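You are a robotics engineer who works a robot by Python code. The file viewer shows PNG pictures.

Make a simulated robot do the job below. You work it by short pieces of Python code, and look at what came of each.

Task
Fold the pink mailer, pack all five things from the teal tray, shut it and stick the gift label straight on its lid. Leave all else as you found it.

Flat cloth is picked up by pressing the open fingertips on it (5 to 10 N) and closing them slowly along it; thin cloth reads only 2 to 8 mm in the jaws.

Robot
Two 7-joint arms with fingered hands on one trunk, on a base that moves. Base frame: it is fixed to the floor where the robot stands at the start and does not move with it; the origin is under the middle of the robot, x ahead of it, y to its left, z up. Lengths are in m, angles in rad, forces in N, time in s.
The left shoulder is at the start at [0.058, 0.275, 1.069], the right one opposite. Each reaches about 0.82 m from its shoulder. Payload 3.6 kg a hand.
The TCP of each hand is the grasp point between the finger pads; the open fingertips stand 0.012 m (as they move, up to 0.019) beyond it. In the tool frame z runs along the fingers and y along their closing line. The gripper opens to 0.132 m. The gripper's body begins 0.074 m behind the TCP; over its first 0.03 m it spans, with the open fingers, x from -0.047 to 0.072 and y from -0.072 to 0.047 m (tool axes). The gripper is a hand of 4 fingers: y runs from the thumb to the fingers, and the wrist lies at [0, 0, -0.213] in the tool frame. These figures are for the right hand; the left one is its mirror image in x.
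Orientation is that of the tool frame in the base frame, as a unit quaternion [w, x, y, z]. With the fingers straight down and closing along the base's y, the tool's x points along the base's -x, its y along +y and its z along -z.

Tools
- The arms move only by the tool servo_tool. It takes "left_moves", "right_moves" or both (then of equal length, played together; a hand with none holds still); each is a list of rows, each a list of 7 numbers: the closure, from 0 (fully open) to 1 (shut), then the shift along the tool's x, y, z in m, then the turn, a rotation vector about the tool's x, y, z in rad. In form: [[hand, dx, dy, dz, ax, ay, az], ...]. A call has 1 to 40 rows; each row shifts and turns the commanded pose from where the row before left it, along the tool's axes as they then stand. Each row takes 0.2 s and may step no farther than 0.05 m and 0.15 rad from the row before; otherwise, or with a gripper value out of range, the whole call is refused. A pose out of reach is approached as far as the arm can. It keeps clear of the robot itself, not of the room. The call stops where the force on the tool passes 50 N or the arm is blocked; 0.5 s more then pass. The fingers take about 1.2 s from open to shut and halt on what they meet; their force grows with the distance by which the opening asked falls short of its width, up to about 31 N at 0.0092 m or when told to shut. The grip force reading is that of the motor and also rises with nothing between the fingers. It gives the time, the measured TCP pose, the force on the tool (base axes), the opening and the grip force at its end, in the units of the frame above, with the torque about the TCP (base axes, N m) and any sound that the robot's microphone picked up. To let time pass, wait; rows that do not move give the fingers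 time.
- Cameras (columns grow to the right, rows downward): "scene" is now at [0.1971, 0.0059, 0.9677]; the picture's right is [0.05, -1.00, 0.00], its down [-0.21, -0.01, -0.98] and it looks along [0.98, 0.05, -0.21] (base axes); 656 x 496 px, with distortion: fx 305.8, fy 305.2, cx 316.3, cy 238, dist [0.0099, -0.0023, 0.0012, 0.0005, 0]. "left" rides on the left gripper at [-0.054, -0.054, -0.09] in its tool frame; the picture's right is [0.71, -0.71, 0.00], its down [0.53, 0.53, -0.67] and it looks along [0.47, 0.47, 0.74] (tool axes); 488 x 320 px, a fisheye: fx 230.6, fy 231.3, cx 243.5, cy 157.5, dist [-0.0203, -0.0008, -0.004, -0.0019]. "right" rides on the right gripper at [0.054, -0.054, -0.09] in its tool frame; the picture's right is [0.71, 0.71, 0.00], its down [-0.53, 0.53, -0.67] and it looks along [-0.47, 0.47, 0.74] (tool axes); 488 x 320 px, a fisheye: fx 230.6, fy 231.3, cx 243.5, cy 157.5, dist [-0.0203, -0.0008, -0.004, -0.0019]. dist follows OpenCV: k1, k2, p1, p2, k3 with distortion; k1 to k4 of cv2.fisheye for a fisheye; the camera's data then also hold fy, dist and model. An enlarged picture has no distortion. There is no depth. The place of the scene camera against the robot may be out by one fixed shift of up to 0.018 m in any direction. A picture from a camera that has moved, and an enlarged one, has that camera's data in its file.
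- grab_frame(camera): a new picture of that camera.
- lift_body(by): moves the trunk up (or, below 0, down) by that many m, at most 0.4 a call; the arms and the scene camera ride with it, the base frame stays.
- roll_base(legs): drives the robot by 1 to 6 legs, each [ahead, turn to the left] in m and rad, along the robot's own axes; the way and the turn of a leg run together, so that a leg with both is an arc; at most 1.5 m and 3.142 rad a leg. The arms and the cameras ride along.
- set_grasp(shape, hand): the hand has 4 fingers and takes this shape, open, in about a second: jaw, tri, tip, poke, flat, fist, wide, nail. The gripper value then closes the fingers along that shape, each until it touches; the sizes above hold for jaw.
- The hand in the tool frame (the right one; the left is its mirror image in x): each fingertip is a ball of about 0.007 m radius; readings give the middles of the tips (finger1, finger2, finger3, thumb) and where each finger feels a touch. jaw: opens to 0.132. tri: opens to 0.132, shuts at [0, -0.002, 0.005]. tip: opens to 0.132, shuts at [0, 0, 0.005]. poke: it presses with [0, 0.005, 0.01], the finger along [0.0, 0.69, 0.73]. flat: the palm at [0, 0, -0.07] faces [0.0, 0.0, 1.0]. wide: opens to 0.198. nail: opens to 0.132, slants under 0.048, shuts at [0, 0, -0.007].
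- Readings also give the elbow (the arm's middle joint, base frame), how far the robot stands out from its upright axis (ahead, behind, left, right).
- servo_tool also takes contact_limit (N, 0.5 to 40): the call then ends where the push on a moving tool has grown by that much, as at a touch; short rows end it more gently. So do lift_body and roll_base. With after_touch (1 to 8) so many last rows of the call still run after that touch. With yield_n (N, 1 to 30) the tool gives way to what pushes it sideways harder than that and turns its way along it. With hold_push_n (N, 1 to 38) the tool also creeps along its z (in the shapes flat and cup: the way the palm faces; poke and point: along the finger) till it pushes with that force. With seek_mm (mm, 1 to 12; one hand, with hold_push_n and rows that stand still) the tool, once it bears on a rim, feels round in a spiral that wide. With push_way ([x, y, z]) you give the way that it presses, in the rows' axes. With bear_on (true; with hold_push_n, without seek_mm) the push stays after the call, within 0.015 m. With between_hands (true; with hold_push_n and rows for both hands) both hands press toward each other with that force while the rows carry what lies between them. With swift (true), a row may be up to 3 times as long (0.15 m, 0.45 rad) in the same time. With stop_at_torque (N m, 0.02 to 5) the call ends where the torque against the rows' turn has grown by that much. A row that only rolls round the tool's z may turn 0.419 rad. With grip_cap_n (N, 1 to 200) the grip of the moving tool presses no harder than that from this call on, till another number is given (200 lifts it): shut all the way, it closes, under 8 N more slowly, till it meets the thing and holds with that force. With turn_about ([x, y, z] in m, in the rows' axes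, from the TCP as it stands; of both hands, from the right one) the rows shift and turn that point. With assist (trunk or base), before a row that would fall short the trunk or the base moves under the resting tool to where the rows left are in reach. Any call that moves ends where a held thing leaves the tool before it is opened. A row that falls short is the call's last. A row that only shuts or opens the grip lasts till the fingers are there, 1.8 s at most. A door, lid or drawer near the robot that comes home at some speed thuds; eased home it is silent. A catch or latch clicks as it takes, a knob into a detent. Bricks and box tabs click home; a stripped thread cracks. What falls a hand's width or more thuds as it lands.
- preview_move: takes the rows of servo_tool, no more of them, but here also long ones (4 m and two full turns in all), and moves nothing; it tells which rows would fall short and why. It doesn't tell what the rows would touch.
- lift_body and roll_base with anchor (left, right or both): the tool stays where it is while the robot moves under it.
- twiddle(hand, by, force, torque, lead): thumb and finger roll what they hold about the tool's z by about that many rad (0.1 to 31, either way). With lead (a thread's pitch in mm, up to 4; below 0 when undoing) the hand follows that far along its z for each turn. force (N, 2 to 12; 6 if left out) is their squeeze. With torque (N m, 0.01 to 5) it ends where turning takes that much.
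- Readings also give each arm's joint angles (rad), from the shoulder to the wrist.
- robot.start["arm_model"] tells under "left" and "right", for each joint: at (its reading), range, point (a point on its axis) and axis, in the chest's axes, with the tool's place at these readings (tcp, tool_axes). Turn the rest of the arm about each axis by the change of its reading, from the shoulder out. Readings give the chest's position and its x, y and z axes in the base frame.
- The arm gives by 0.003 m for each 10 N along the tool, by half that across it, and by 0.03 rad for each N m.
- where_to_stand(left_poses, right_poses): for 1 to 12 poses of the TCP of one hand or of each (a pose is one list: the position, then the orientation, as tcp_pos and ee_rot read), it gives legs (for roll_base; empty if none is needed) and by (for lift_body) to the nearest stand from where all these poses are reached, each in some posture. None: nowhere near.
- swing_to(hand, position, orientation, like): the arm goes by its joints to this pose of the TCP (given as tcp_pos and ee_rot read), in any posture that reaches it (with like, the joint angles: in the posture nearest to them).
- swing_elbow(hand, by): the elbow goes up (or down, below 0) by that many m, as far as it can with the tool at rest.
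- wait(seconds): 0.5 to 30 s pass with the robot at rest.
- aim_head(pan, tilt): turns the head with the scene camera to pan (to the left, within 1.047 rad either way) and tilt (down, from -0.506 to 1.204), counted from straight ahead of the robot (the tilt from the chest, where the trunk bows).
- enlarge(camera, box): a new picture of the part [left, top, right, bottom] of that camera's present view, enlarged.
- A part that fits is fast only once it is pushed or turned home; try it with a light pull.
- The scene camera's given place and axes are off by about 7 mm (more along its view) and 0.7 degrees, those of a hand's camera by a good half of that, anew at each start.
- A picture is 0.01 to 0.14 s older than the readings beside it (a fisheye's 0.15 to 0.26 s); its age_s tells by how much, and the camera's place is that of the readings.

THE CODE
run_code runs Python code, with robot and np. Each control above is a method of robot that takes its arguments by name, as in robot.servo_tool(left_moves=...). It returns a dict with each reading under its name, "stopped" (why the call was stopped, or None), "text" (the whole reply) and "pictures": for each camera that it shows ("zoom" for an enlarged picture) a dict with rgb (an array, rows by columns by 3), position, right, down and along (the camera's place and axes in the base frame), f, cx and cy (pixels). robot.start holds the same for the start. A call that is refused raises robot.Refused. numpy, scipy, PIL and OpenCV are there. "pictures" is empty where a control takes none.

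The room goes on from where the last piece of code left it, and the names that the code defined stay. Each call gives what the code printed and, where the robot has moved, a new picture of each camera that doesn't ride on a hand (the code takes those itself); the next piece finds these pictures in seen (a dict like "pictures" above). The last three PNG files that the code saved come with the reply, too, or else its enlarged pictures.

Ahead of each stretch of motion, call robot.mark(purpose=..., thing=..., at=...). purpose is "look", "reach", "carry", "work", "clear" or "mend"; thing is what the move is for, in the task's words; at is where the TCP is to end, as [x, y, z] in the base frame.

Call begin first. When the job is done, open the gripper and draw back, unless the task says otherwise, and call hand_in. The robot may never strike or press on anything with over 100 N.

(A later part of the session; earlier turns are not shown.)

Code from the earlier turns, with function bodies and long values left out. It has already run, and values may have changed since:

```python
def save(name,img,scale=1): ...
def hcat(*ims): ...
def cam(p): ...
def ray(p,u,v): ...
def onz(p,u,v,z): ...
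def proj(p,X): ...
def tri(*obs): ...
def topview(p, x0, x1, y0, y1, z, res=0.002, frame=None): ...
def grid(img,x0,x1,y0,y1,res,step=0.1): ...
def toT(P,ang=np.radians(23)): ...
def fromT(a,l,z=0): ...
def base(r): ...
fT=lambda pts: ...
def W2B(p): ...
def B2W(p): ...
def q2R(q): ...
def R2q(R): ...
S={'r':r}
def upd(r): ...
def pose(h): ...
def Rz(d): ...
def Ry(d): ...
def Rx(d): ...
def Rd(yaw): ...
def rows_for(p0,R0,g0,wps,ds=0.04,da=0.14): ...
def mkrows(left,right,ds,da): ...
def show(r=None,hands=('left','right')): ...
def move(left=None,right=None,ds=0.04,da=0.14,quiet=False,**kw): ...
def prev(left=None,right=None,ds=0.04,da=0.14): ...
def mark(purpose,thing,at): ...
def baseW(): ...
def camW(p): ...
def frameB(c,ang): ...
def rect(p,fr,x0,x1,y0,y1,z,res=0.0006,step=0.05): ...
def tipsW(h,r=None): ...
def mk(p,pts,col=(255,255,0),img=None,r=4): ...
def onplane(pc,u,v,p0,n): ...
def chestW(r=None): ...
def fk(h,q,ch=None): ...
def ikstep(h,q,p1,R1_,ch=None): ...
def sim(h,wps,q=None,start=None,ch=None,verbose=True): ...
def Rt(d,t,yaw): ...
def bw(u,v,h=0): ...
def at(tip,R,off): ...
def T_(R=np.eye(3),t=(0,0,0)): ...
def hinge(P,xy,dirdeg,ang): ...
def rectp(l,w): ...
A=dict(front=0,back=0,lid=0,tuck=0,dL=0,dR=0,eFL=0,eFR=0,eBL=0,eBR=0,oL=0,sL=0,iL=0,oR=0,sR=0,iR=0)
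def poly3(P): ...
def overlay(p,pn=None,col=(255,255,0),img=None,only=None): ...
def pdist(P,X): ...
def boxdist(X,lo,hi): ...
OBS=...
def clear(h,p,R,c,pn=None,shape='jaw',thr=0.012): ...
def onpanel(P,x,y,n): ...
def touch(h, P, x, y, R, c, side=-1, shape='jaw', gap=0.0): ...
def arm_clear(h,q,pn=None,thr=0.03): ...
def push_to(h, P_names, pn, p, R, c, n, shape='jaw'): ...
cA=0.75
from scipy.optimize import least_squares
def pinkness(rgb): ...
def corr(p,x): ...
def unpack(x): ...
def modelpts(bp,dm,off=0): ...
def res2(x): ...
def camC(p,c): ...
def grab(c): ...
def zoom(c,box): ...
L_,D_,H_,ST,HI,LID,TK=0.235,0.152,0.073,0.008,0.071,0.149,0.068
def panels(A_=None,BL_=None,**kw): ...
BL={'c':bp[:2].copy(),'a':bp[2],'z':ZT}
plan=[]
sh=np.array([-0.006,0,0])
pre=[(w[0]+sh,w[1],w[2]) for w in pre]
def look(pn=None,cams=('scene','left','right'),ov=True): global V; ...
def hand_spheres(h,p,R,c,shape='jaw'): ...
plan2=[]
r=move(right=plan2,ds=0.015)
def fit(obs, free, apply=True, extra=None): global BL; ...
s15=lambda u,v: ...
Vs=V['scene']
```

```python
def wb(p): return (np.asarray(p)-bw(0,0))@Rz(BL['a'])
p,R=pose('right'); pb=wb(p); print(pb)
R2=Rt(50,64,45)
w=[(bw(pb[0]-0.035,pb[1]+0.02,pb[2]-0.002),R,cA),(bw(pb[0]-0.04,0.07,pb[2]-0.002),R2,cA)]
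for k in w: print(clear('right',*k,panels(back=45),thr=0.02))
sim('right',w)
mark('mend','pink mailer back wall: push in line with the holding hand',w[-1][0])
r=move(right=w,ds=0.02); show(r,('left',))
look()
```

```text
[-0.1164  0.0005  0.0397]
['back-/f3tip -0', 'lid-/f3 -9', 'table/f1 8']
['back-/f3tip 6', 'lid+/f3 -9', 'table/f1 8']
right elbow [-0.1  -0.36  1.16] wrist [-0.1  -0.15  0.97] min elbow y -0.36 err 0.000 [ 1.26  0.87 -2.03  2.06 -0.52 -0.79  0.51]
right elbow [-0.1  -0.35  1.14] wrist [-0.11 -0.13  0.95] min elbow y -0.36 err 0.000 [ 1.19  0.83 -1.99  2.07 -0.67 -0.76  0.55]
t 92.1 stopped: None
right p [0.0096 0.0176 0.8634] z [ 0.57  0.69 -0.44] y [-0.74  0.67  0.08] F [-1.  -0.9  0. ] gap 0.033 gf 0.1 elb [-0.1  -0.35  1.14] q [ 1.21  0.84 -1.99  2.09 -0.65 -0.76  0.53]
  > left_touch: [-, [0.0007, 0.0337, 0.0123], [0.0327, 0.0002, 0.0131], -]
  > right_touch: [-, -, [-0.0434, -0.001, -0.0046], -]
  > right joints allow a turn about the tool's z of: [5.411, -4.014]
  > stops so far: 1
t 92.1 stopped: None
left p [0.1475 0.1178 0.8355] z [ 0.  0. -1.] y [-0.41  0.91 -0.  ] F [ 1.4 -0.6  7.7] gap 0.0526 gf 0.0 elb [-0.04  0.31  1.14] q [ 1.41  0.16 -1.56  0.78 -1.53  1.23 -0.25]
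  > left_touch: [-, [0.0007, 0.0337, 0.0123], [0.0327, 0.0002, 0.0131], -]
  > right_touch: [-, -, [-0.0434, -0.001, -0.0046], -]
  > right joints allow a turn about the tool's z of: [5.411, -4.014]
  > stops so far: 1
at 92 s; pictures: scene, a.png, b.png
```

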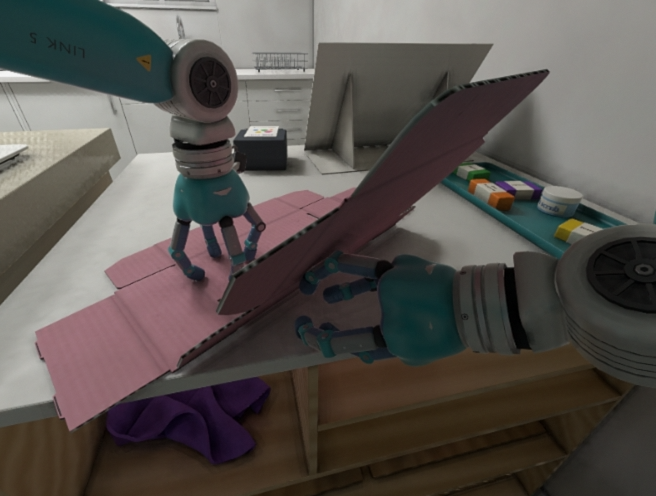

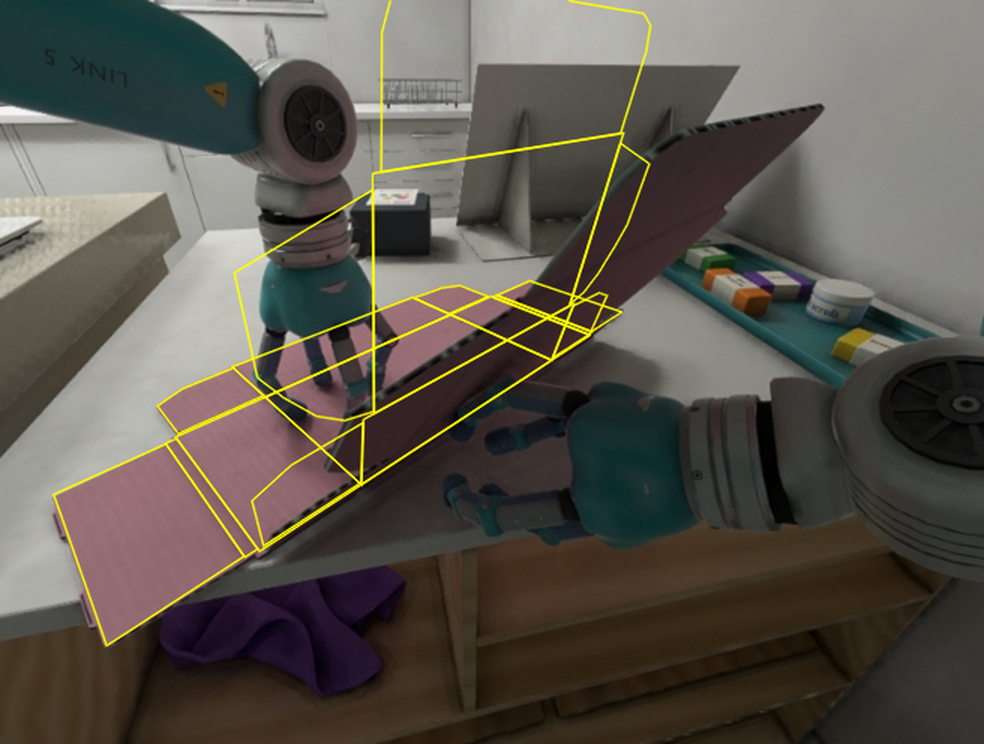

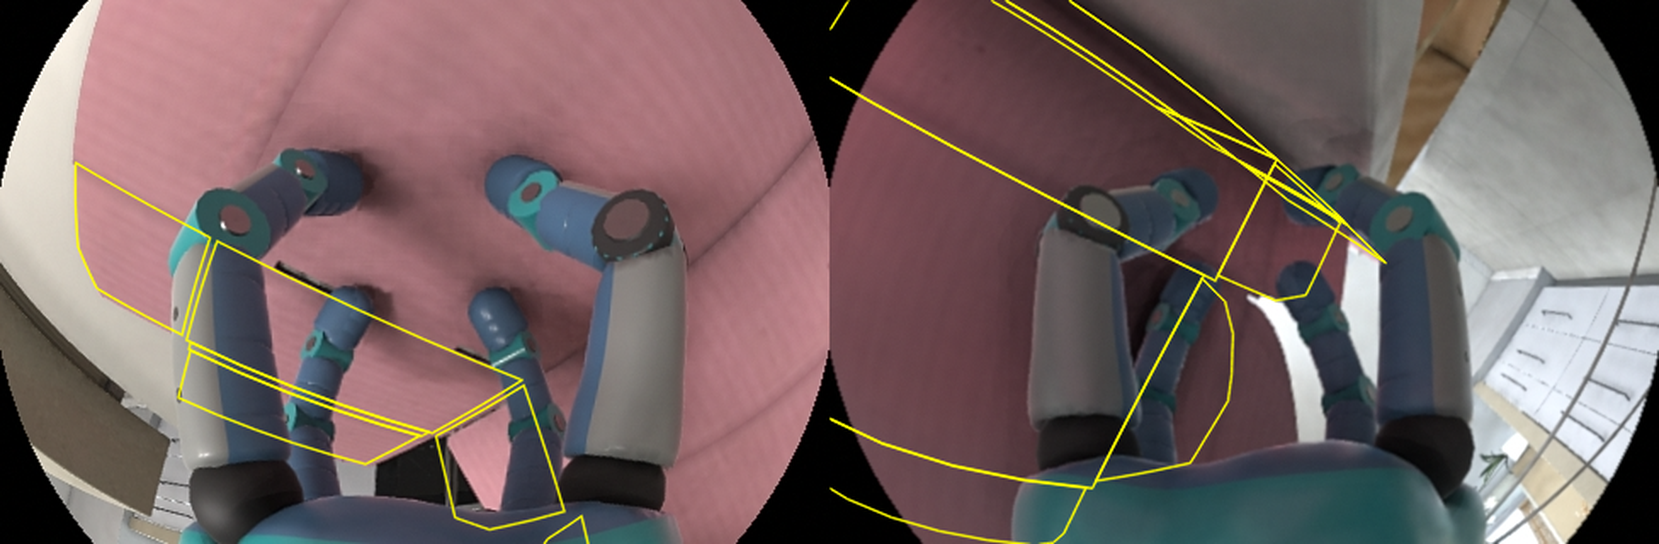

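```python
Vs=V['scene']; A['back']=50
so=fit([(Vs,'tuck',(0.066,0.094),s15(820,106)),(Vs,'dL',(0.064,0.120),s15(328,467)),(Vs,'lid',(LID,0.1095),s15(726,214)),(Vs,'lid',(LID,-0.1095),s15(520,302)),(Vs,'tuck',(TK,-0.087),s15(688,130))],['back','lid'])
r=upd(robot.wait(seconds=2)); show(r); print(r['right_torque'],r['left_torque'])
save('a.png',overlay(grab('scene')),1.5)
```

```text
{'back': np.float64(51.4), 'lid': np.float64(5.9)} res [ 2.4 36.   8.4  3.   6.7]
t 94.1 stopped: None
left p [0.1475 0.1178 0.8355] z [ 0.  0. -1.] y [-0.41  0.91 -0.  ] F [1.9 0.5 8.2] gap 0.0527 gf 0.0 elb [-0.04  0.31  1.14] q [ 1.41  0.16 -1.56  0.78 -1.53  1.23 -0.25]
right p [0.0096 0.0174 0.8633] z [ 0.58  0.69 -0.44] y [-0.74  0.67  0.07] F [-1.4 -1.5 -0.5] gap 0.0329 gf 0.1 elb [-0.1  -0.35  1.14] q [ 1.21  0.84 -1.99  2.09 -0.65 -0.76  0.53]
  > left_touch: [-, [0.0011, 0.0332, 0.0133], [0.0332, 0.0006, 0.013], -]
  > right_touch: [-, -, [-0.0434, -0.001, -0.0038], -]
  > stops so far: 1
[-0.04, 0.0, 0.02] [-0.03, -0.17, -0.04]
at 94 s; pictures: scene, a.png
```

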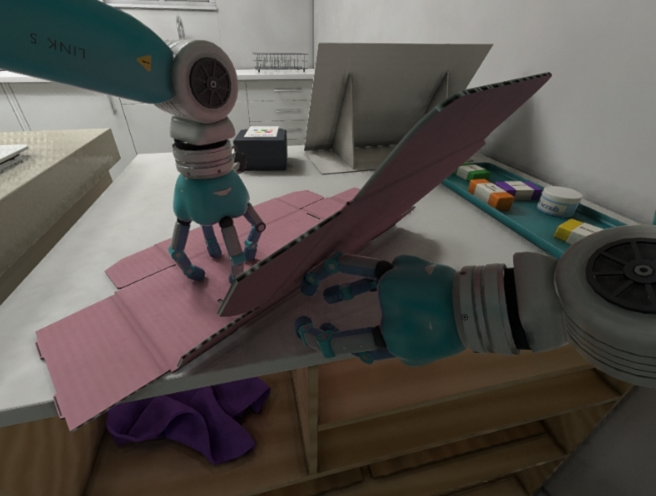

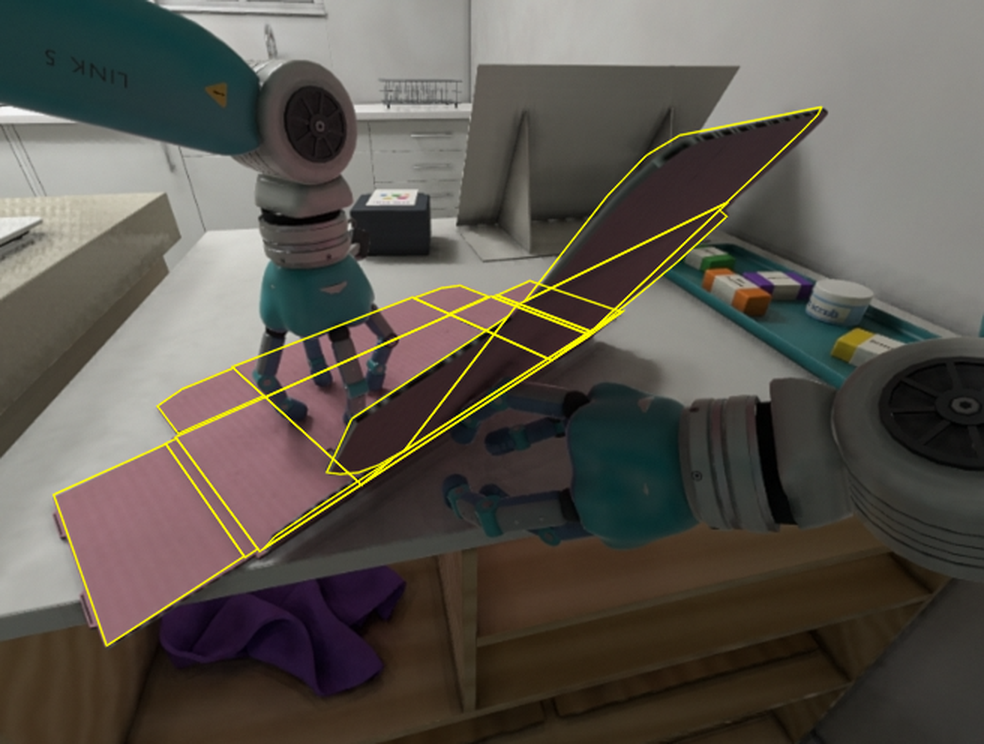

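```python
cS=0.93
R2=Rt(50,70,45)
w=[(bw(-0.195,0.07,0.032),R2,cS)]
for th in(25,30,35,40): print(th,clear('right',*w[0],panels(back=th,lid=6),thr=0.01))
sim('right',w)
mark('clear','pink mailer back wall',w[-1][0])
r=move(right=w,ds=0.015)
r=upd(robot.wait(seconds=1)); show(r)
look()
```

```text
25 ['lid+/f3 -9', 'tuck-/body -4']
30 ['lid-/f3 -1']
35 []
40 []
right elbow [-0.13 -0.38  1.11] wrist [-0.15 -0.16  0.93] min elbow y -0.38 err 0.000 [ 1.04  0.91 -1.98  2.11 -0.94 -0.81  0.6 ]
t 95.2 stopped: None
right p [-0.0235 -0.0081  0.8528] z [ 0.6   0.72 -0.34] y [-0.74  0.66  0.09] F [ 0.6  0.2 -0.4] gap 0.0207 gf 31.2 elb [-0.13 -0.39  1.11] q [ 1.02  0.92 -1.97  2.11 -0.95 -0.8   0.6 ]
  > left_touch: [-, [-0.0002, 0.0331, 0.0126], [0.0335, 0.0011, 0.0126], -]
  > right joints allow a turn about the tool's z of: [5.585, -4.014]
  > stops so far: 1
t 96.2 stopped: None
left p [0.1467 0.1167 0.8359] z [ 0.  0. -1.] y [-0.41  0.91  0.  ] F [0.6 1.4 6.9] gap 0.0529 gf 0.1 elb [-0.04  0.31  1.14] q [ 1.41  0.16 -1.56  0.78 -1.52  1.23 -0.25]
right p [-0.0234 -0.0079  0.8529] z [ 0.6   0.72 -0.34] y [-0.74  0.66  0.09] F [-0.4 -0.3  0.4] gap 0.0176 gf 30.6 elb [-0.13 -0.39  1.11] q [ 1.02  0.92 -1.97  2.11 -0.95 -0.8   0.6 ]
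  > left_touch: [[-0.0326, 0.0, 0.0129], [0.0001, 0.0347, 0.013], [0.0331, 0.0001, 0.0134], -]
  > stops so far: 1
at 97 s; pictures: scene, a.png, b.png
```

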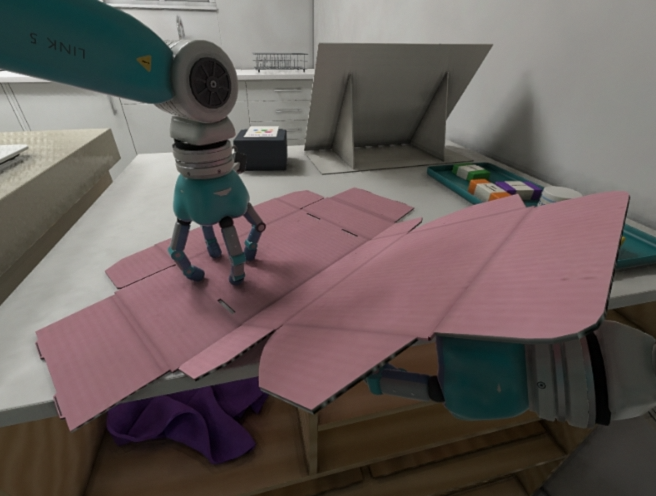

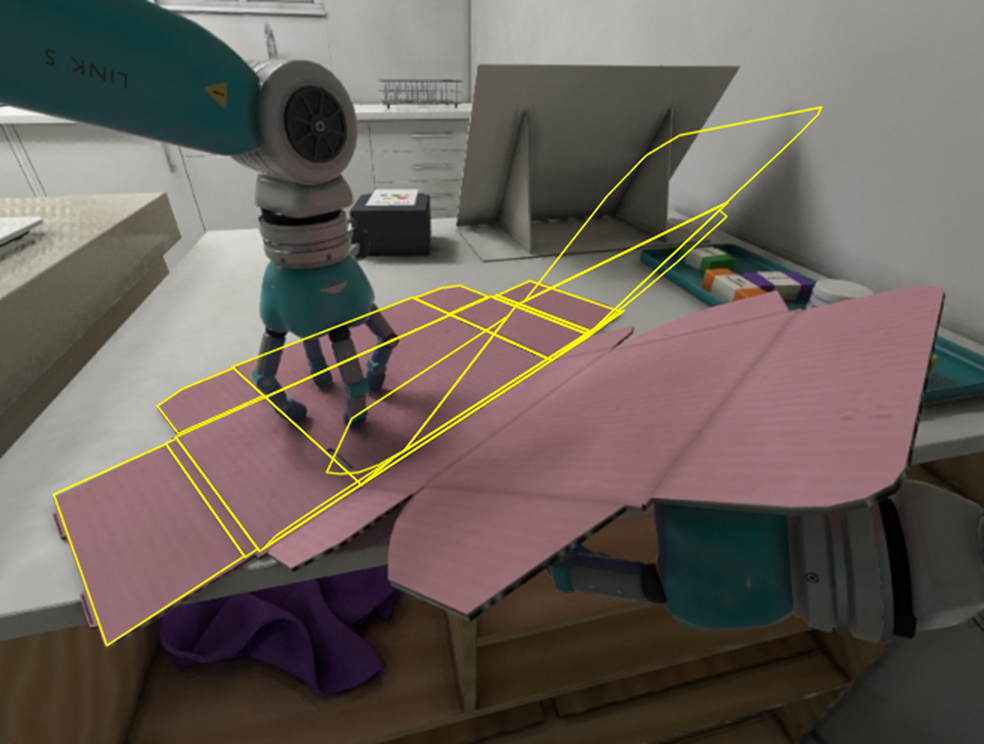

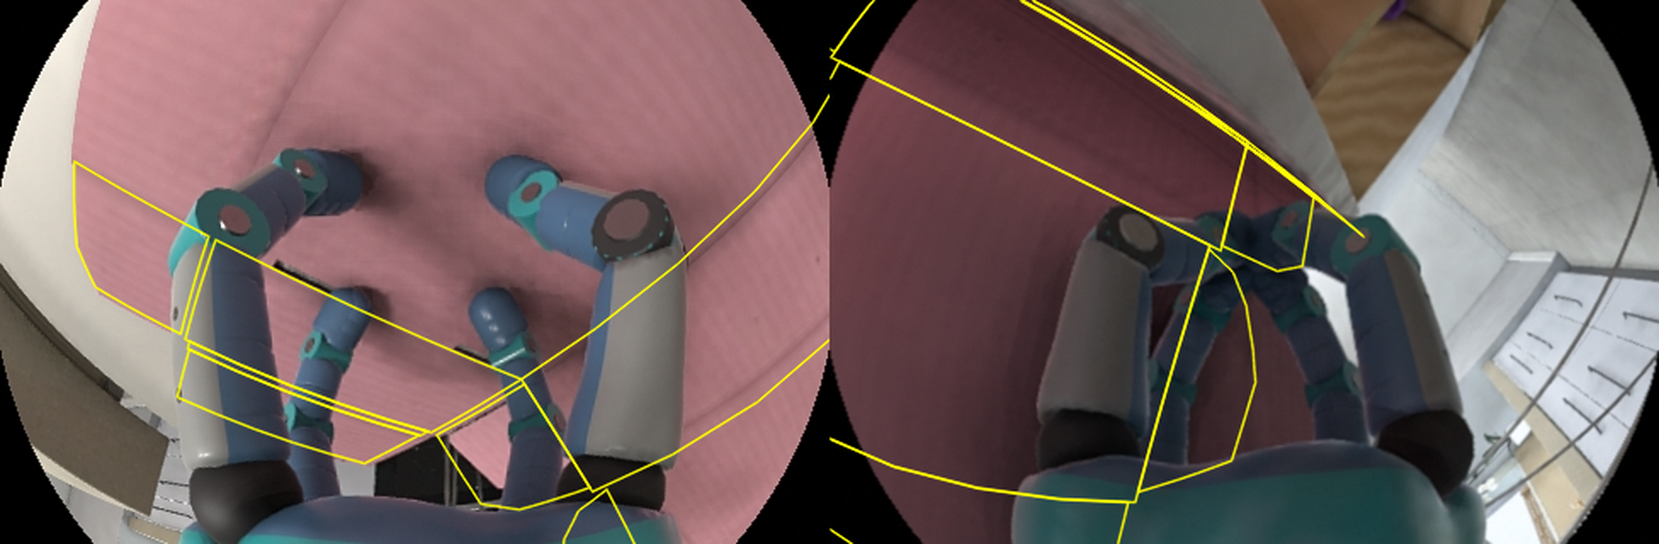

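```python
Vs=V['scene']; A['back']=30
so=fit([(Vs,'dL',(0.064,0.120),s15(468,612)),(Vs,'dL',(0.064,0.066),s15(389,578)),(Vs,'lid',(LID,0.1095),s15(787,310)),(Vs,'dR',(0.064,-0.120),s15(779,292)),(Vs,'lid',(LID,-0.1095),s15(643,505)),(Vs,'eBL',(0.072,0.056),s15(293,567)),(Vs,'eBR',(0.072,-0.056),s15(631,327)),(Vs,'iL',(HI,-0.0725),s15(54,496)),(Vs,'iL',(HI,0.0725),s15(106,645)),(Vs,'eFL',(0.072,-0.056),s15(159,407)),(Vs,'iR',(HI,-0.0725),s15(621,311)),(Vs,'iR',(HI,0.0725),s15(533,281))],['cx','cy','a','back','lid'])
print(clear('right',*pose('right'),0.85))
hold2=bw(0.03,0.232,0.012); Rh=Rd(BL['a']+45); cH=0.58
print(hold2,[wb(t).round(3) for t in hold2+np.array([[.035,0,0],[0,.035,0],[-.035,0,0],[0,-.035,0]])@Rh.T])
Lw=[(pose('left')[0]+[0,0,0.025],None),(hold2+[0,0,0.02],Rh,cH),(hold2,Rh,cH)]
qL=sim('left',Lw)
for th in(90,110,130,150,170): print(th,arm_clear('left',qL,panels(back=th)),clear('left',hold2,Rh,cH,panels(back=th)))
cS=0.84
plan3=[]
for th,s,y,d,t,yaw in [(45,0.085,-0.07,48,68,45),(60,0.068,-0.075,46,66,45),(75,0.06,-0.08,44,64,45),(90,0.058,-0.08,42,60,45),(105,0.058,-0.08,42,55,45),(120,0.058,-0.075,42,48,45),(135,0.058,-0.07,42,40,45),(150,0.058,-0.065,42,33,45),(165,0.058,-0.06,42,27,45)]:
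    pn=panels(back=th,lid=3); R=Rt(d,t,yaw); p=touch('right',pn['back'],s,y,R,cS)
    p=push_to('right',['back','lid','tuck','dR'],pn,p,R,cS,-pn['back'][0][:3,2])
    plan3.append((p,R,cS)); print(th,p,clear('right',p,R,cS,pn,thr=0.012))
sim('right',plan3); _=prev(right=plan3)
```

```text
{'cx': np.float64(176.4), 'cy': np.float64(44.1), 'a': np.float64(34.7), 'back': np.float64(33.1), 'lid': np.float64(0.9)} res [0.6 0.6 6.9 2.5 1.8 0.4 1.5 0.4 2.2 1.  0.7 2.3]
['lid-/f3 -4']
[0.0692 0.252  0.835 ] [array([0.005, 0.207, 0.012]), array([0.005, 0.257, 0.012]), array([0.055, 0.257, 0.012]), array([0.055, 0.207, 0.012])]
left elbow [-0.04  0.32  1.16] wrist [0.15 0.12 1.07] min elbow y 0.32 err 0.000 [ 1.45  0.2  -1.55  0.84 -1.51  1.27 -0.22]
left elbow [-0.06  0.48  1.19] wrist [0.07 0.25 1.07] min elbow y 0.35 err 0.000 [ 1.38  0.73 -1.64  1.62 -1.65  1.15  1.01]
left elbow [-0.06  0.48  1.18] wrist [0.07 0.25 1.05] min elbow y 0.48 err 0.000 [ 1.35  0.71 -1.65  1.58 -1.67  1.12  1.  ]
90 [] ['oL+/f3tip 8', 'sL+/f3tip 2', 'iL+/f1tip -0', 'table/f1tip 3']
110 [] ['oL+/f3tip 8', 'sL+/f3tip 2', 'iL+/f1tip -0', 'table/f1tip 3']
130 [] ['dL-/body 12', 'oL+/f3tip 8', 'sL+/f3tip 2', 'iL+/f1tip -0', 'table/f1tip 3']
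150 [] ['oL+/f3tip 8', 'sL+/f3tip 2', 'iL+/f1tip -0', 'table/f1tip 3']
170 [] ['oL+/f3tip 8', 'sL+/f3tip 2', 'iL+/f1tip -0', 'table/f1tip 3']
45 [0.007  0.01   0.8572] ['back-/f3tip 11', 'lid-/f3 -0', 'table/f1 7']
60 [0.0281 0.0303 0.8631] ['back-/f3tip 0', 'lid-/f3 -0', 'table/f1 9']
75 [0.0399 0.0442 0.865 ] ['back-/f3tip -0', 'lid-/f3 2']
90 [0.0519 0.0521 0.8683] ['back-/f3tip -0', 'lid-/f3 5']
105 [0.0637 0.0601 0.8699] ['back-/f3tip -0', 'lid-/f3 6']
120 [0.0775 0.0633 0.8683] ['back-/f3tip -0', 'lid-/f3 8']
135 [0.088  0.0885 0.8736] ['back-/thtip -0', 'eBL-/f2tip 9', 'lid-/f3tip -0']
150 [0.1002 0.091  0.8635] ['back-/thtip -0', 'lid-/f3tip 2']
165 [0.1333 0.0904 0.8591] ['back-/f1tip -0', 'lid-/thtip 3']
right elbow [-0.11 -0.36  1.12] wrist [-0.13 -0.14  0.94] min elbow y -0.36 err 0.000 [ 1.1   0.85 -1.95  2.06 -0.78 -0.8   0.53]
right elbow [-0.09 -0.34  1.13] wrist [-0.11 -0.11  0.95] min elbow y -0.34 err 0.000 [ 1.18  0.78 -1.94  2.03 -0.61 -0.83  0.46]
right elbow [-0.08 -0.32  1.13] wrist [-0.1  -0.09  0.96] min elbow y -0.32 err 0.000 [ 1.23  0.72 -1.95  2.01 -0.48 -0.86  0.4 ]
right elbow [-0.07 -0.3   1.15] wrist [-0.09 -0.07  0.97] min elbow y -0.30 err 0.000 [ 1.32  0.67 -1.96  1.99 -0.31 -0.86  0.34]
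right elbow [-0.06 -0.28  1.18] wrist [-0.07 -0.06  0.99] min elbow y -0.28 err 0.000 [ 1.41  0.63 -1.98  1.95 -0.14 -0.8   0.31]
right elbow [-0.05 -0.25  1.21] wrist [-0.04 -0.04  1.01] min elbow y -0.25 err 0.000 [ 1.53  0.59 -2.03  1.89  0.09 -0.69  0.27]
right elbow [-0.04 -0.2   1.25] wrist [-0.01 -0.    1.04] min elbow y -0.20 err 0.000 [ 1.72  0.44 -2.12  1.77  0.4  -0.55  0.23]
right elbow [-0.04 -0.15  1.28] wrist [0.01 0.01 1.04] min elbow y -0.15 err 0.000 [ 1.84  0.31 -2.26  1.64  0.67 -0.35  0.17]
right elbow [-0.07 -0.07  1.29] wrist [0.06 0.02 1.05] min elbow y -0.07 err 0.003 [ 1.98  0.07 -2.57  1.42  0.76  0.    0.38]
9 rows: every row is in reach
right fingertips at the last pose, as now bent (base frame): [[1.122, 0.232, 0.858], [1.125, 0.225, 0.859], [1.118, 0.223, 0.862], [1.113, 0.23, 0.859]]
at 98 s; pictures: scene
```

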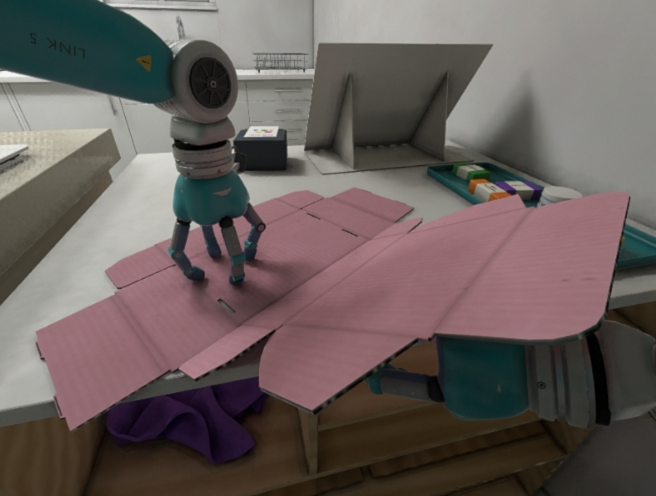

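```python
mark('work','hold the mailer down on its side flap',hold2)
r=move(left=[(pose('left')[0]+[-0.005,0.01,0.02],None),(hold2+[0.01,-0.02,0.018],Rh,cH),(hold2+[0,0,0.003],Rh,cH)],quiet=True)
r=upd(robot.servo_tool(left_moves=[[cH,0,0,0,0,0,0]]*5,hold_push_n=22,bear_on=True)); show(r,('left',))
look(cams=('scene',))
```

```text
t 101.3 stopped: None
left p [0.0687 0.2552 0.8346] z [ 0. -0. -1.] y [-0.98  0.18 -0.01] F [-1.4  1.8 21.6] gap 0.0553 gf 0.0 elb [-0.06  0.48  1.18] q [ 1.34  0.72 -1.64  1.6  -1.68  1.13  1.  ]
  > left_touch: [[-0.0331, 0.0012, 0.0126], [-0.0001, 0.0333, 0.0119], [0.0336, 0.0002, 0.0121], -]
  > left joints allow a turn about the tool's z of: [4.014, -2.094]
  > stops so far: 1
at 101 s; pictures: scene, a.png
```

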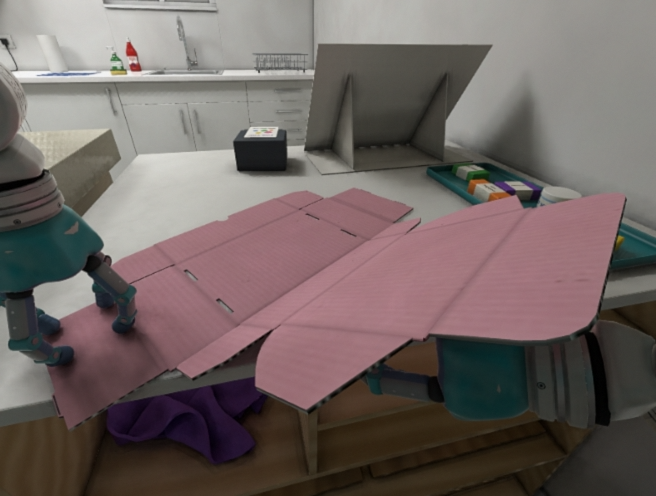

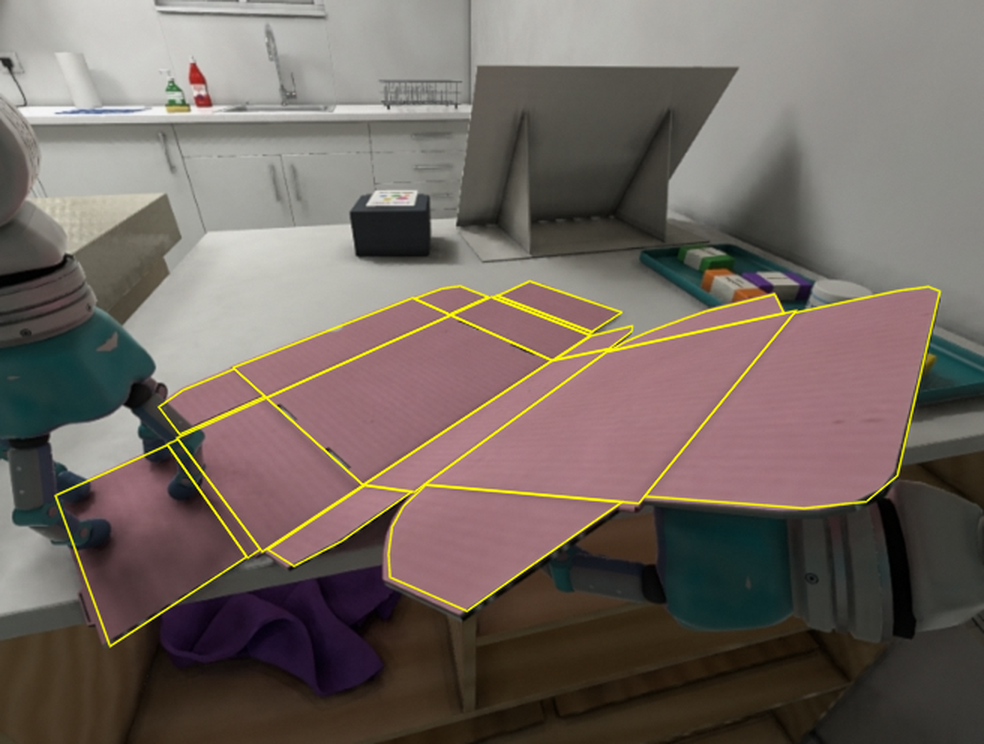

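```python
plan3=[]
for th,s,y,d,t,yaw in [(45,0.085,-0.07,48,68,45),(60,0.068,-0.075,46,66,45),(75,0.06,-0.08,44,64,45),(90,0.058,-0.08,42,60,45),(105,0.058,-0.08,42,56,45),(120,0.058,-0.08,42,53,45),(132,0.058,-0.08,42,52,45)]:
    pn=panels(back=th,lid=3); R=Rt(d,t,yaw); p=touch('right',pn['back'],s,y,R,cS)
    p=push_to('right',['back','lid','tuck','dR'],pn,p,R,cS,-pn['back'][0][:3,2])
    plan3.append((p,R,cS)); print(th,p,clear('right',p,R,cS,pn,thr=0.012))
mark('work','fold the back wall past upright',plan3[-1][0])
r=move(right=plan3,ds=0.012)
r=upd(robot.wait(seconds=1)); show(r)
look(panels(back=132,lid=3))
```

```text
45 [0.007  0.01   0.8572] ['back-/f3tip 11', 'lid-/f3 -0', 'table/f1 7']
60 [0.0281 0.0303 0.8631] ['back-/f3tip 0', 'lid-/f3 -0', 'table/f1 9']
75 [0.0399 0.0442 0.865 ] ['back-/f3tip -0', 'lid-/f3 2']
90 [0.0519 0.0521 0.8683] ['back-/f3tip -0', 'lid-/f3 5']
105 [0.0639 0.0602 0.8696] ['back-/f3tip -0', 'lid-/f3 7']
120 [0.0704 0.0885 0.8803] ['back-/thtip -0', 'eBL-/f2tip 4', 'lid-/f3tip 0', 'dL-/f3tip 5']
132 [0.0795 0.0947 0.8748] ['back-/thtip -0', 'eBL-/f2tip 4', 'lid-/f3tip 3', 'dL-/f3tip 7']
t 105.4 stopped: None
right p [0.0793 0.0948 0.8756] z [ 0.59  0.53 -0.61] y [-0.69  0.72 -0.04] F [-1.9 -1.7  1.8] gap 0.0203 gf 0.0 elb [-0.04 -0.24  1.2 ] q [ 1.5   0.52 -1.98  1.85  0.04 -0.76  0.29]
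  > left_touch: [[-0.0341, 0.0009, 0.0125], [-0.0006, 0.0342, 0.0133], [0.0352, 0.0008, 0.0134], -]
  > right_touch: [-, -, [-0.0212, -0.004, 0.0137], [0.0009, -0.0178, 0.0131]]
  > right joints allow a turn about the tool's z of: [4.712, -1.745]
  > stops so far: 1
t 106.4 stopped: None
left p [0.0702 0.2529 0.8363] z [ 0. -0. -1.] y [-0.99  0.17 -0.  ] F [ 0.8  0.6 21.2] gap 0.0558 gf 0.0 elb [-0.06  0.48  1.18] q [ 1.34  0.72 -1.64  1.59 -1.68  1.13  1.  ]
right p [0.0791 0.0953 0.8754] z [ 0.59  0.52 -0.61] y [-0.69  0.72 -0.05] F [-1.  -0.6  1.7] gap 0.0208 gf 0.1 elb [-0.04 -0.24  1.19] q [ 1.5   0.52 -1.98  1.85  0.04 -0.76  0.29]
  > left_touch: [[-0.0349, 0.0012, 0.013], [0.0, 0.0338, 0.0131], [0.0356, 0.0011, 0.0128], -]
  > right_touch: [-, -, -, [-0.0024, -0.018, 0.0115]]
  > stops so far: 1
at 106 s; pictures: scene, a.png, b.png
```

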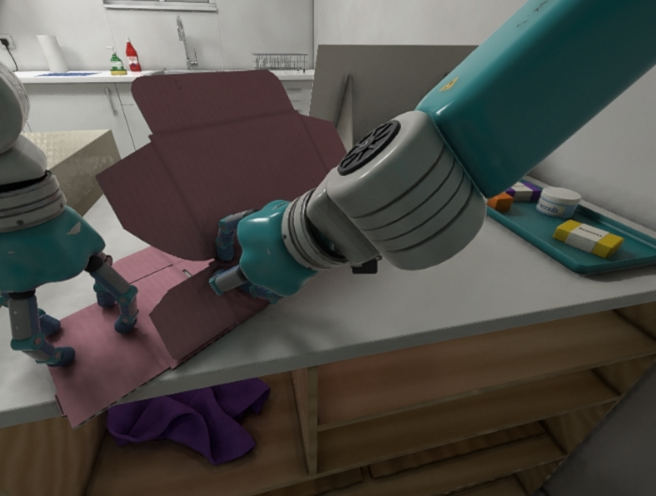

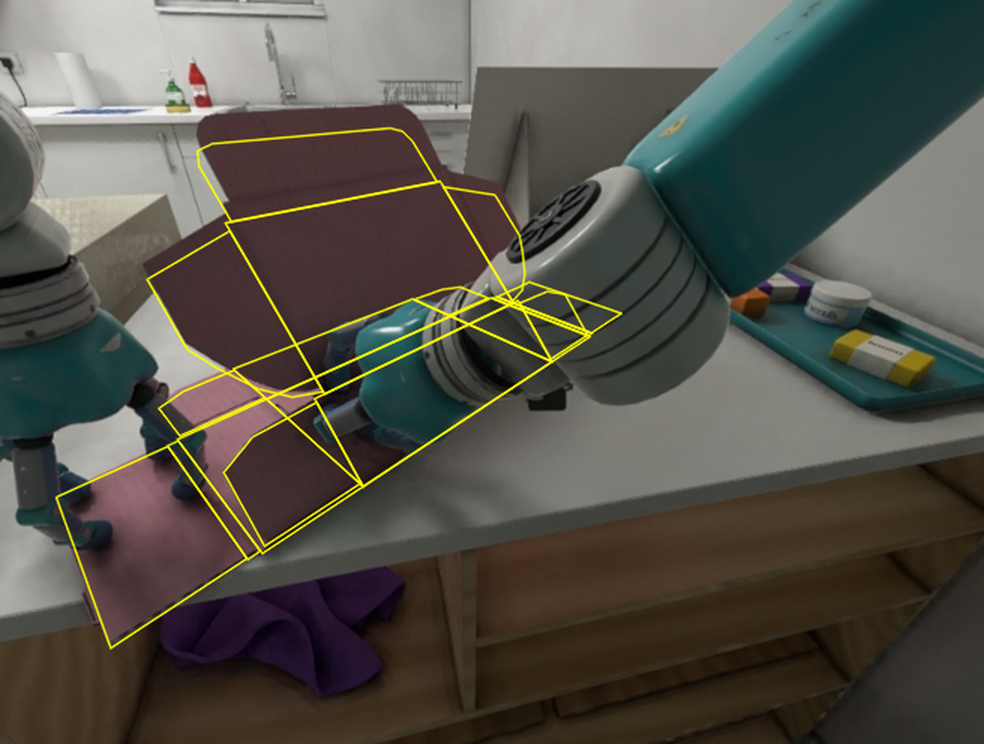

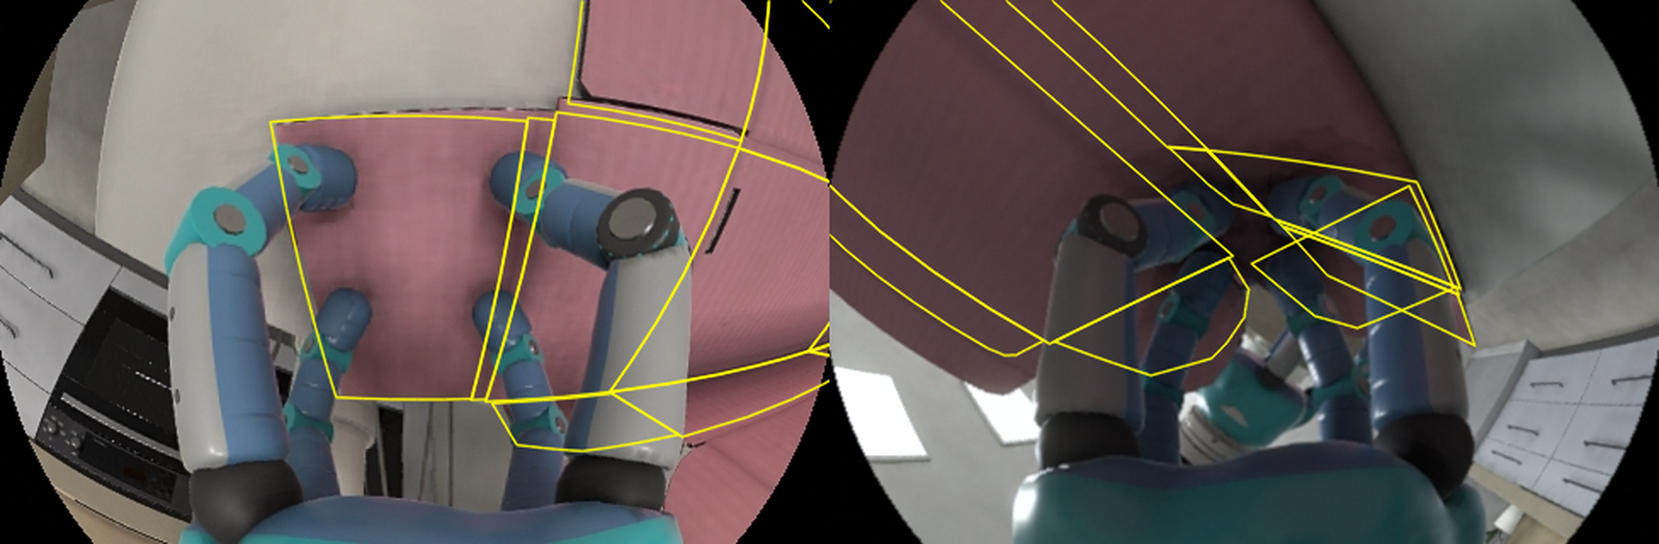

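```python
Vs=V['scene']; A['back']=130
so=fit([(Vs,'dL',(0.064,0.120),s15(146,265)),(Vs,'lid',(LID,-0.1095),s15(224,207)),(Vs,'lid',(LID,0.1095),s15(447,167)),(Vs,'eBL',(0.072,0.056),s15(224,470)),(Vs,'dR',(0.064,-0.120),s15(501,183))],['back','lid'])
p,R=pose('right'); pb=wb(p); print(pb)
w=[(bw(-0.09,0.095,0.056),Rt(42,58,45),cS),(bw(-0.128,0.10,0.044),Rt(42,62,45),cS)]
for th in(60,70,80): print(th,clear('right',*w[-1],panels(back=th),thr=0.02))
mark('clear','pink mailer back wall',w[-1][0])
r=move(right=w,ds=0.015)
r=upd(robot.wait(seconds=1.5)); show(r)
look(panels(back=85))
```

```text
{'back': np.float64(127.9), 'lid': np.float64(1.0)} res [1.4 2.9 2.2 1.1 2.4]
[-0.0509  0.0975  0.0524]
60 ['back-/f3tip -4', 'eBL-/f3tip 7', 'lid-/f3 -5', 'dL-/f3 -0', 'table/f1 18']
70 ['back-/f3tip 8', 'eBL-/f3tip 14', 'lid-/f3 9', 'dL-/f3 10', 'table/f1 18']
80 ['back-/f3tip 20', 'table/f1 18']
t 108.8 stopped: None
right p [0.0151 0.0538 0.8656] z [ 0.65  0.59 -0.47] y [-0.69  0.72 -0.05] F [-0.4 -0.9 -0.2] gap 0.0212 gf 0.1 elb [-0.07 -0.3   1.14] q [ 1.27  0.65 -1.99  2.08 -0.38 -1.    0.34]
  > left_touch: [[-0.0355, 0.0015, 0.012], [0.0003, 0.034, 0.0124], [0.0346, 0.0004, 0.0127], -]
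  > right_touch: [-, -, [-0.0373, -0.0011, -0.0031], -]
  > right joints allow a turn about the tool's z of: [5.236, -4.014]
  > stops so far: 1
t 110.3 stopped: None
left p [0.0703 0.2531 0.8366] z [ 0. -0. -1.] y [-0.98  0.18 -0.  ] F [ 0.5  0.7 21.9] gap 0.0557 gf 0.0 elb [-0.06  0.48  1.18] q [ 1.34  0.72 -1.64  1.59 -1.68  1.13  1.  ]
right p [0.0151 0.0537 0.8657] z [ 0.65  0.59 -0.47] y [-0.69  0.72 -0.05] F [-1.1  0.2  0.2] gap 0.0208 gf 0.1 elb [-0.07 -0.3   1.14] q [ 1.27  0.65 -1.99  2.08 -0.38 -1.    0.34]
  > left_touch: [[-0.0347, 0.0008, 0.0134], [-0.0001, 0.0357, 0.0129], [0.0351, 0.0007, 0.0131], -]
  > right_touch: [-, -, [-0.0368, -0.0014, -0.0027], -]
  > stops so far: 1
at 110 s; pictures: scene, a.png, b.png
```

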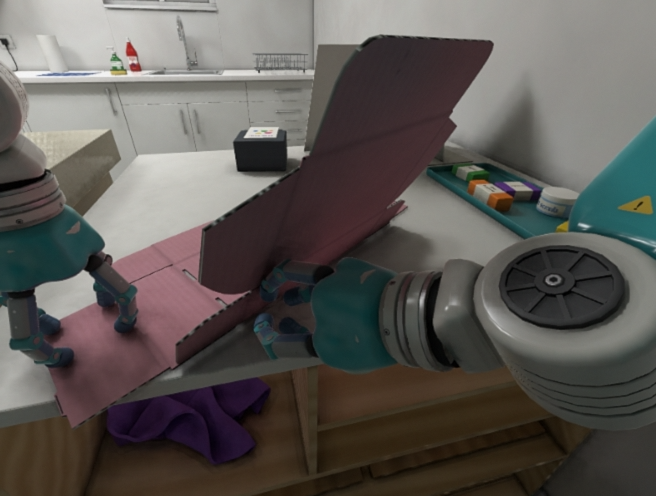

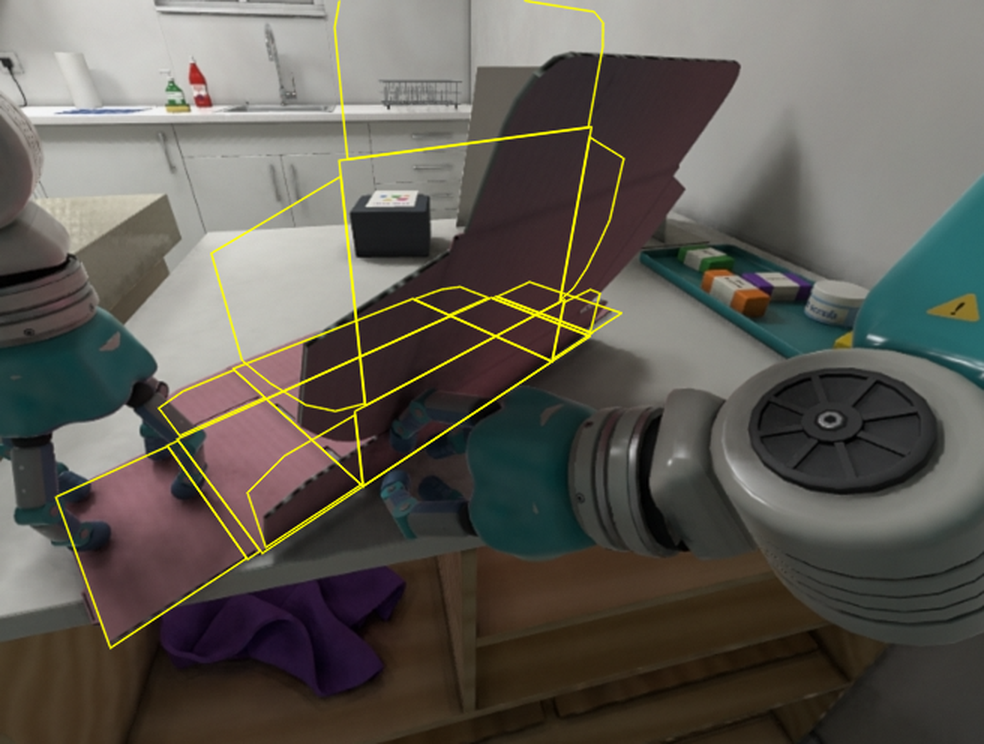

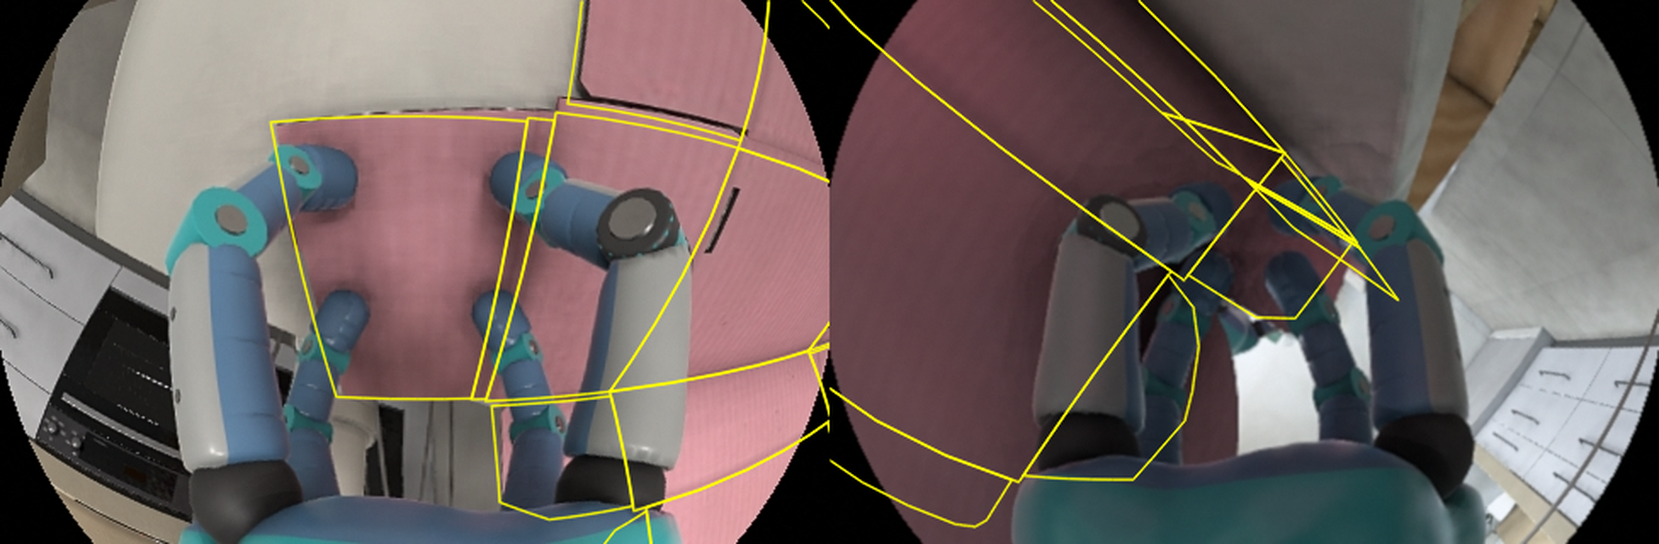

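```python
def place(h,pn,names,P,x,y,R,c,side=-1,shape='jaw'):
    # TCP over (x,y) of panel P, backed off along the normal till the hand just touches
    n=pn[P][0][:3,2]*side
    return push_to(h,names,pn,onpanel(pn[P],x,y,-0.001)+n*0.005,R,c,n,shape)
plan3=[]
for th,s,t in [(80,0.048,62),(100,0.048,57),(120,0.05,52),(140,0.054,47),(155,0.058,42),(166,0.062,38)]:
    pn=panels(back=th,lid=1); R=Rt(42,t,45); p=place('right',pn,['back','lid'],'back',s,-0.07,R,cS)
    plan3.append((p,R,cS)); print(th,p,clear('right',p,R,cS,pn,thr=0.012))
sim('right',plan3); _=prev(right=plan3)
mark('work','fold the back wall flat to set its crease',plan3[-1][0])
r=move(right=plan3,ds=0.016)
look(panels(back=166,lid=1))
```

```text
80 [0.0478 0.0402 0.8661] ['back-/f3tip -0', 'lid-/f3 4']
100 [0.0642 0.0516 0.8739] ['back-/f3tip 0', 'lid-/f3 5']
120 [0.0828 0.0644 0.8746] ['back-/f3tip -0', 'lid-/f3tip 2']
140 [0.0993 0.0758 0.8705] ['back-/f1tip 0', 'lid-/f3tip 5']
155 [0.1106 0.0836 0.8652] ['back-/f1tip 0', 'lid-/thtip 8']
166 [0.1194 0.0898 0.8584] ['back-/f1tip -0', 'lid-/thtip 8']
right elbow [-0.07 -0.31  1.15] wrist [-0.09 -0.09  0.97] min elbow y -0.31 err 0.000 [ 1.29  0.7  -1.98  2.   -0.41 -0.88  0.39]
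right elbow [-0.06 -0.29  1.18] wrist [-0.07 -0.07  0.99] min elbow y -0.29 err 0.000 [ 1.4   0.66 -1.99  1.96 -0.21 -0.81  0.35]
right elbow [-0.05 -0.26  1.2 ] wrist [-0.04 -0.05  1.01] min elbow y -0.26 err 0.000 [ 1.49  0.6  -2.01  1.88 -0.03 -0.71  0.32]
right elbow [-0.04 -0.23  1.22] wrist [-0.02 -0.03  1.02] min elbow y -0.23 err 0.000 [ 1.58  0.52 -2.06  1.78  0.15 -0.61  0.29]
right elbow [-0.04 -0.2   1.24] wrist [ 0.   -0.01  1.02] min elbow y -0.20 err 0.000 [ 1.67  0.44 -2.12  1.68  0.33 -0.5   0.25]
right elbow [-0.04 -0.17  1.25] wrist [0.02 0.   1.03] min elbow y -0.17 err 0.000 [ 1.74  0.35 -2.2   1.59  0.48 -0.39  0.22]
6 rows: every row is in reach
right fingertips at the last pose, as now bent (base frame): [[1.135, 0.243, 0.845], [1.146, 0.224, 0.855], [1.125, 0.216, 0.865], [1.115, 0.237, 0.856]]
t 112.9 stopped: None
right p [0.1203 0.0881 0.8663] z [ 0.46  0.42 -0.78] y [-0.7   0.71 -0.03] F [-4.7 -4.4 13. ] gap 0.0215 gf 0.1 elb [-0.04 -0.18  1.26] q [ 1.75  0.37 -2.2   1.6   0.47 -0.39  0.23]
  > left_touch: [[-0.036, 0.0007, 0.0134], [0.0009, 0.0329, 0.0123], [0.0324, 0.002, 0.0118], -]
  > right_touch: [-, [-0.0045, 0.0161, 0.0132], [-0.0187, -0.001, 0.0119], [-0.0041, -0.0177, 0.0131]]
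  > right joints allow a turn about the tool's z of: [4.712, -4.363]
  > stops so far: 1
at 113 s; pictures: scene, a.png, b.png
```

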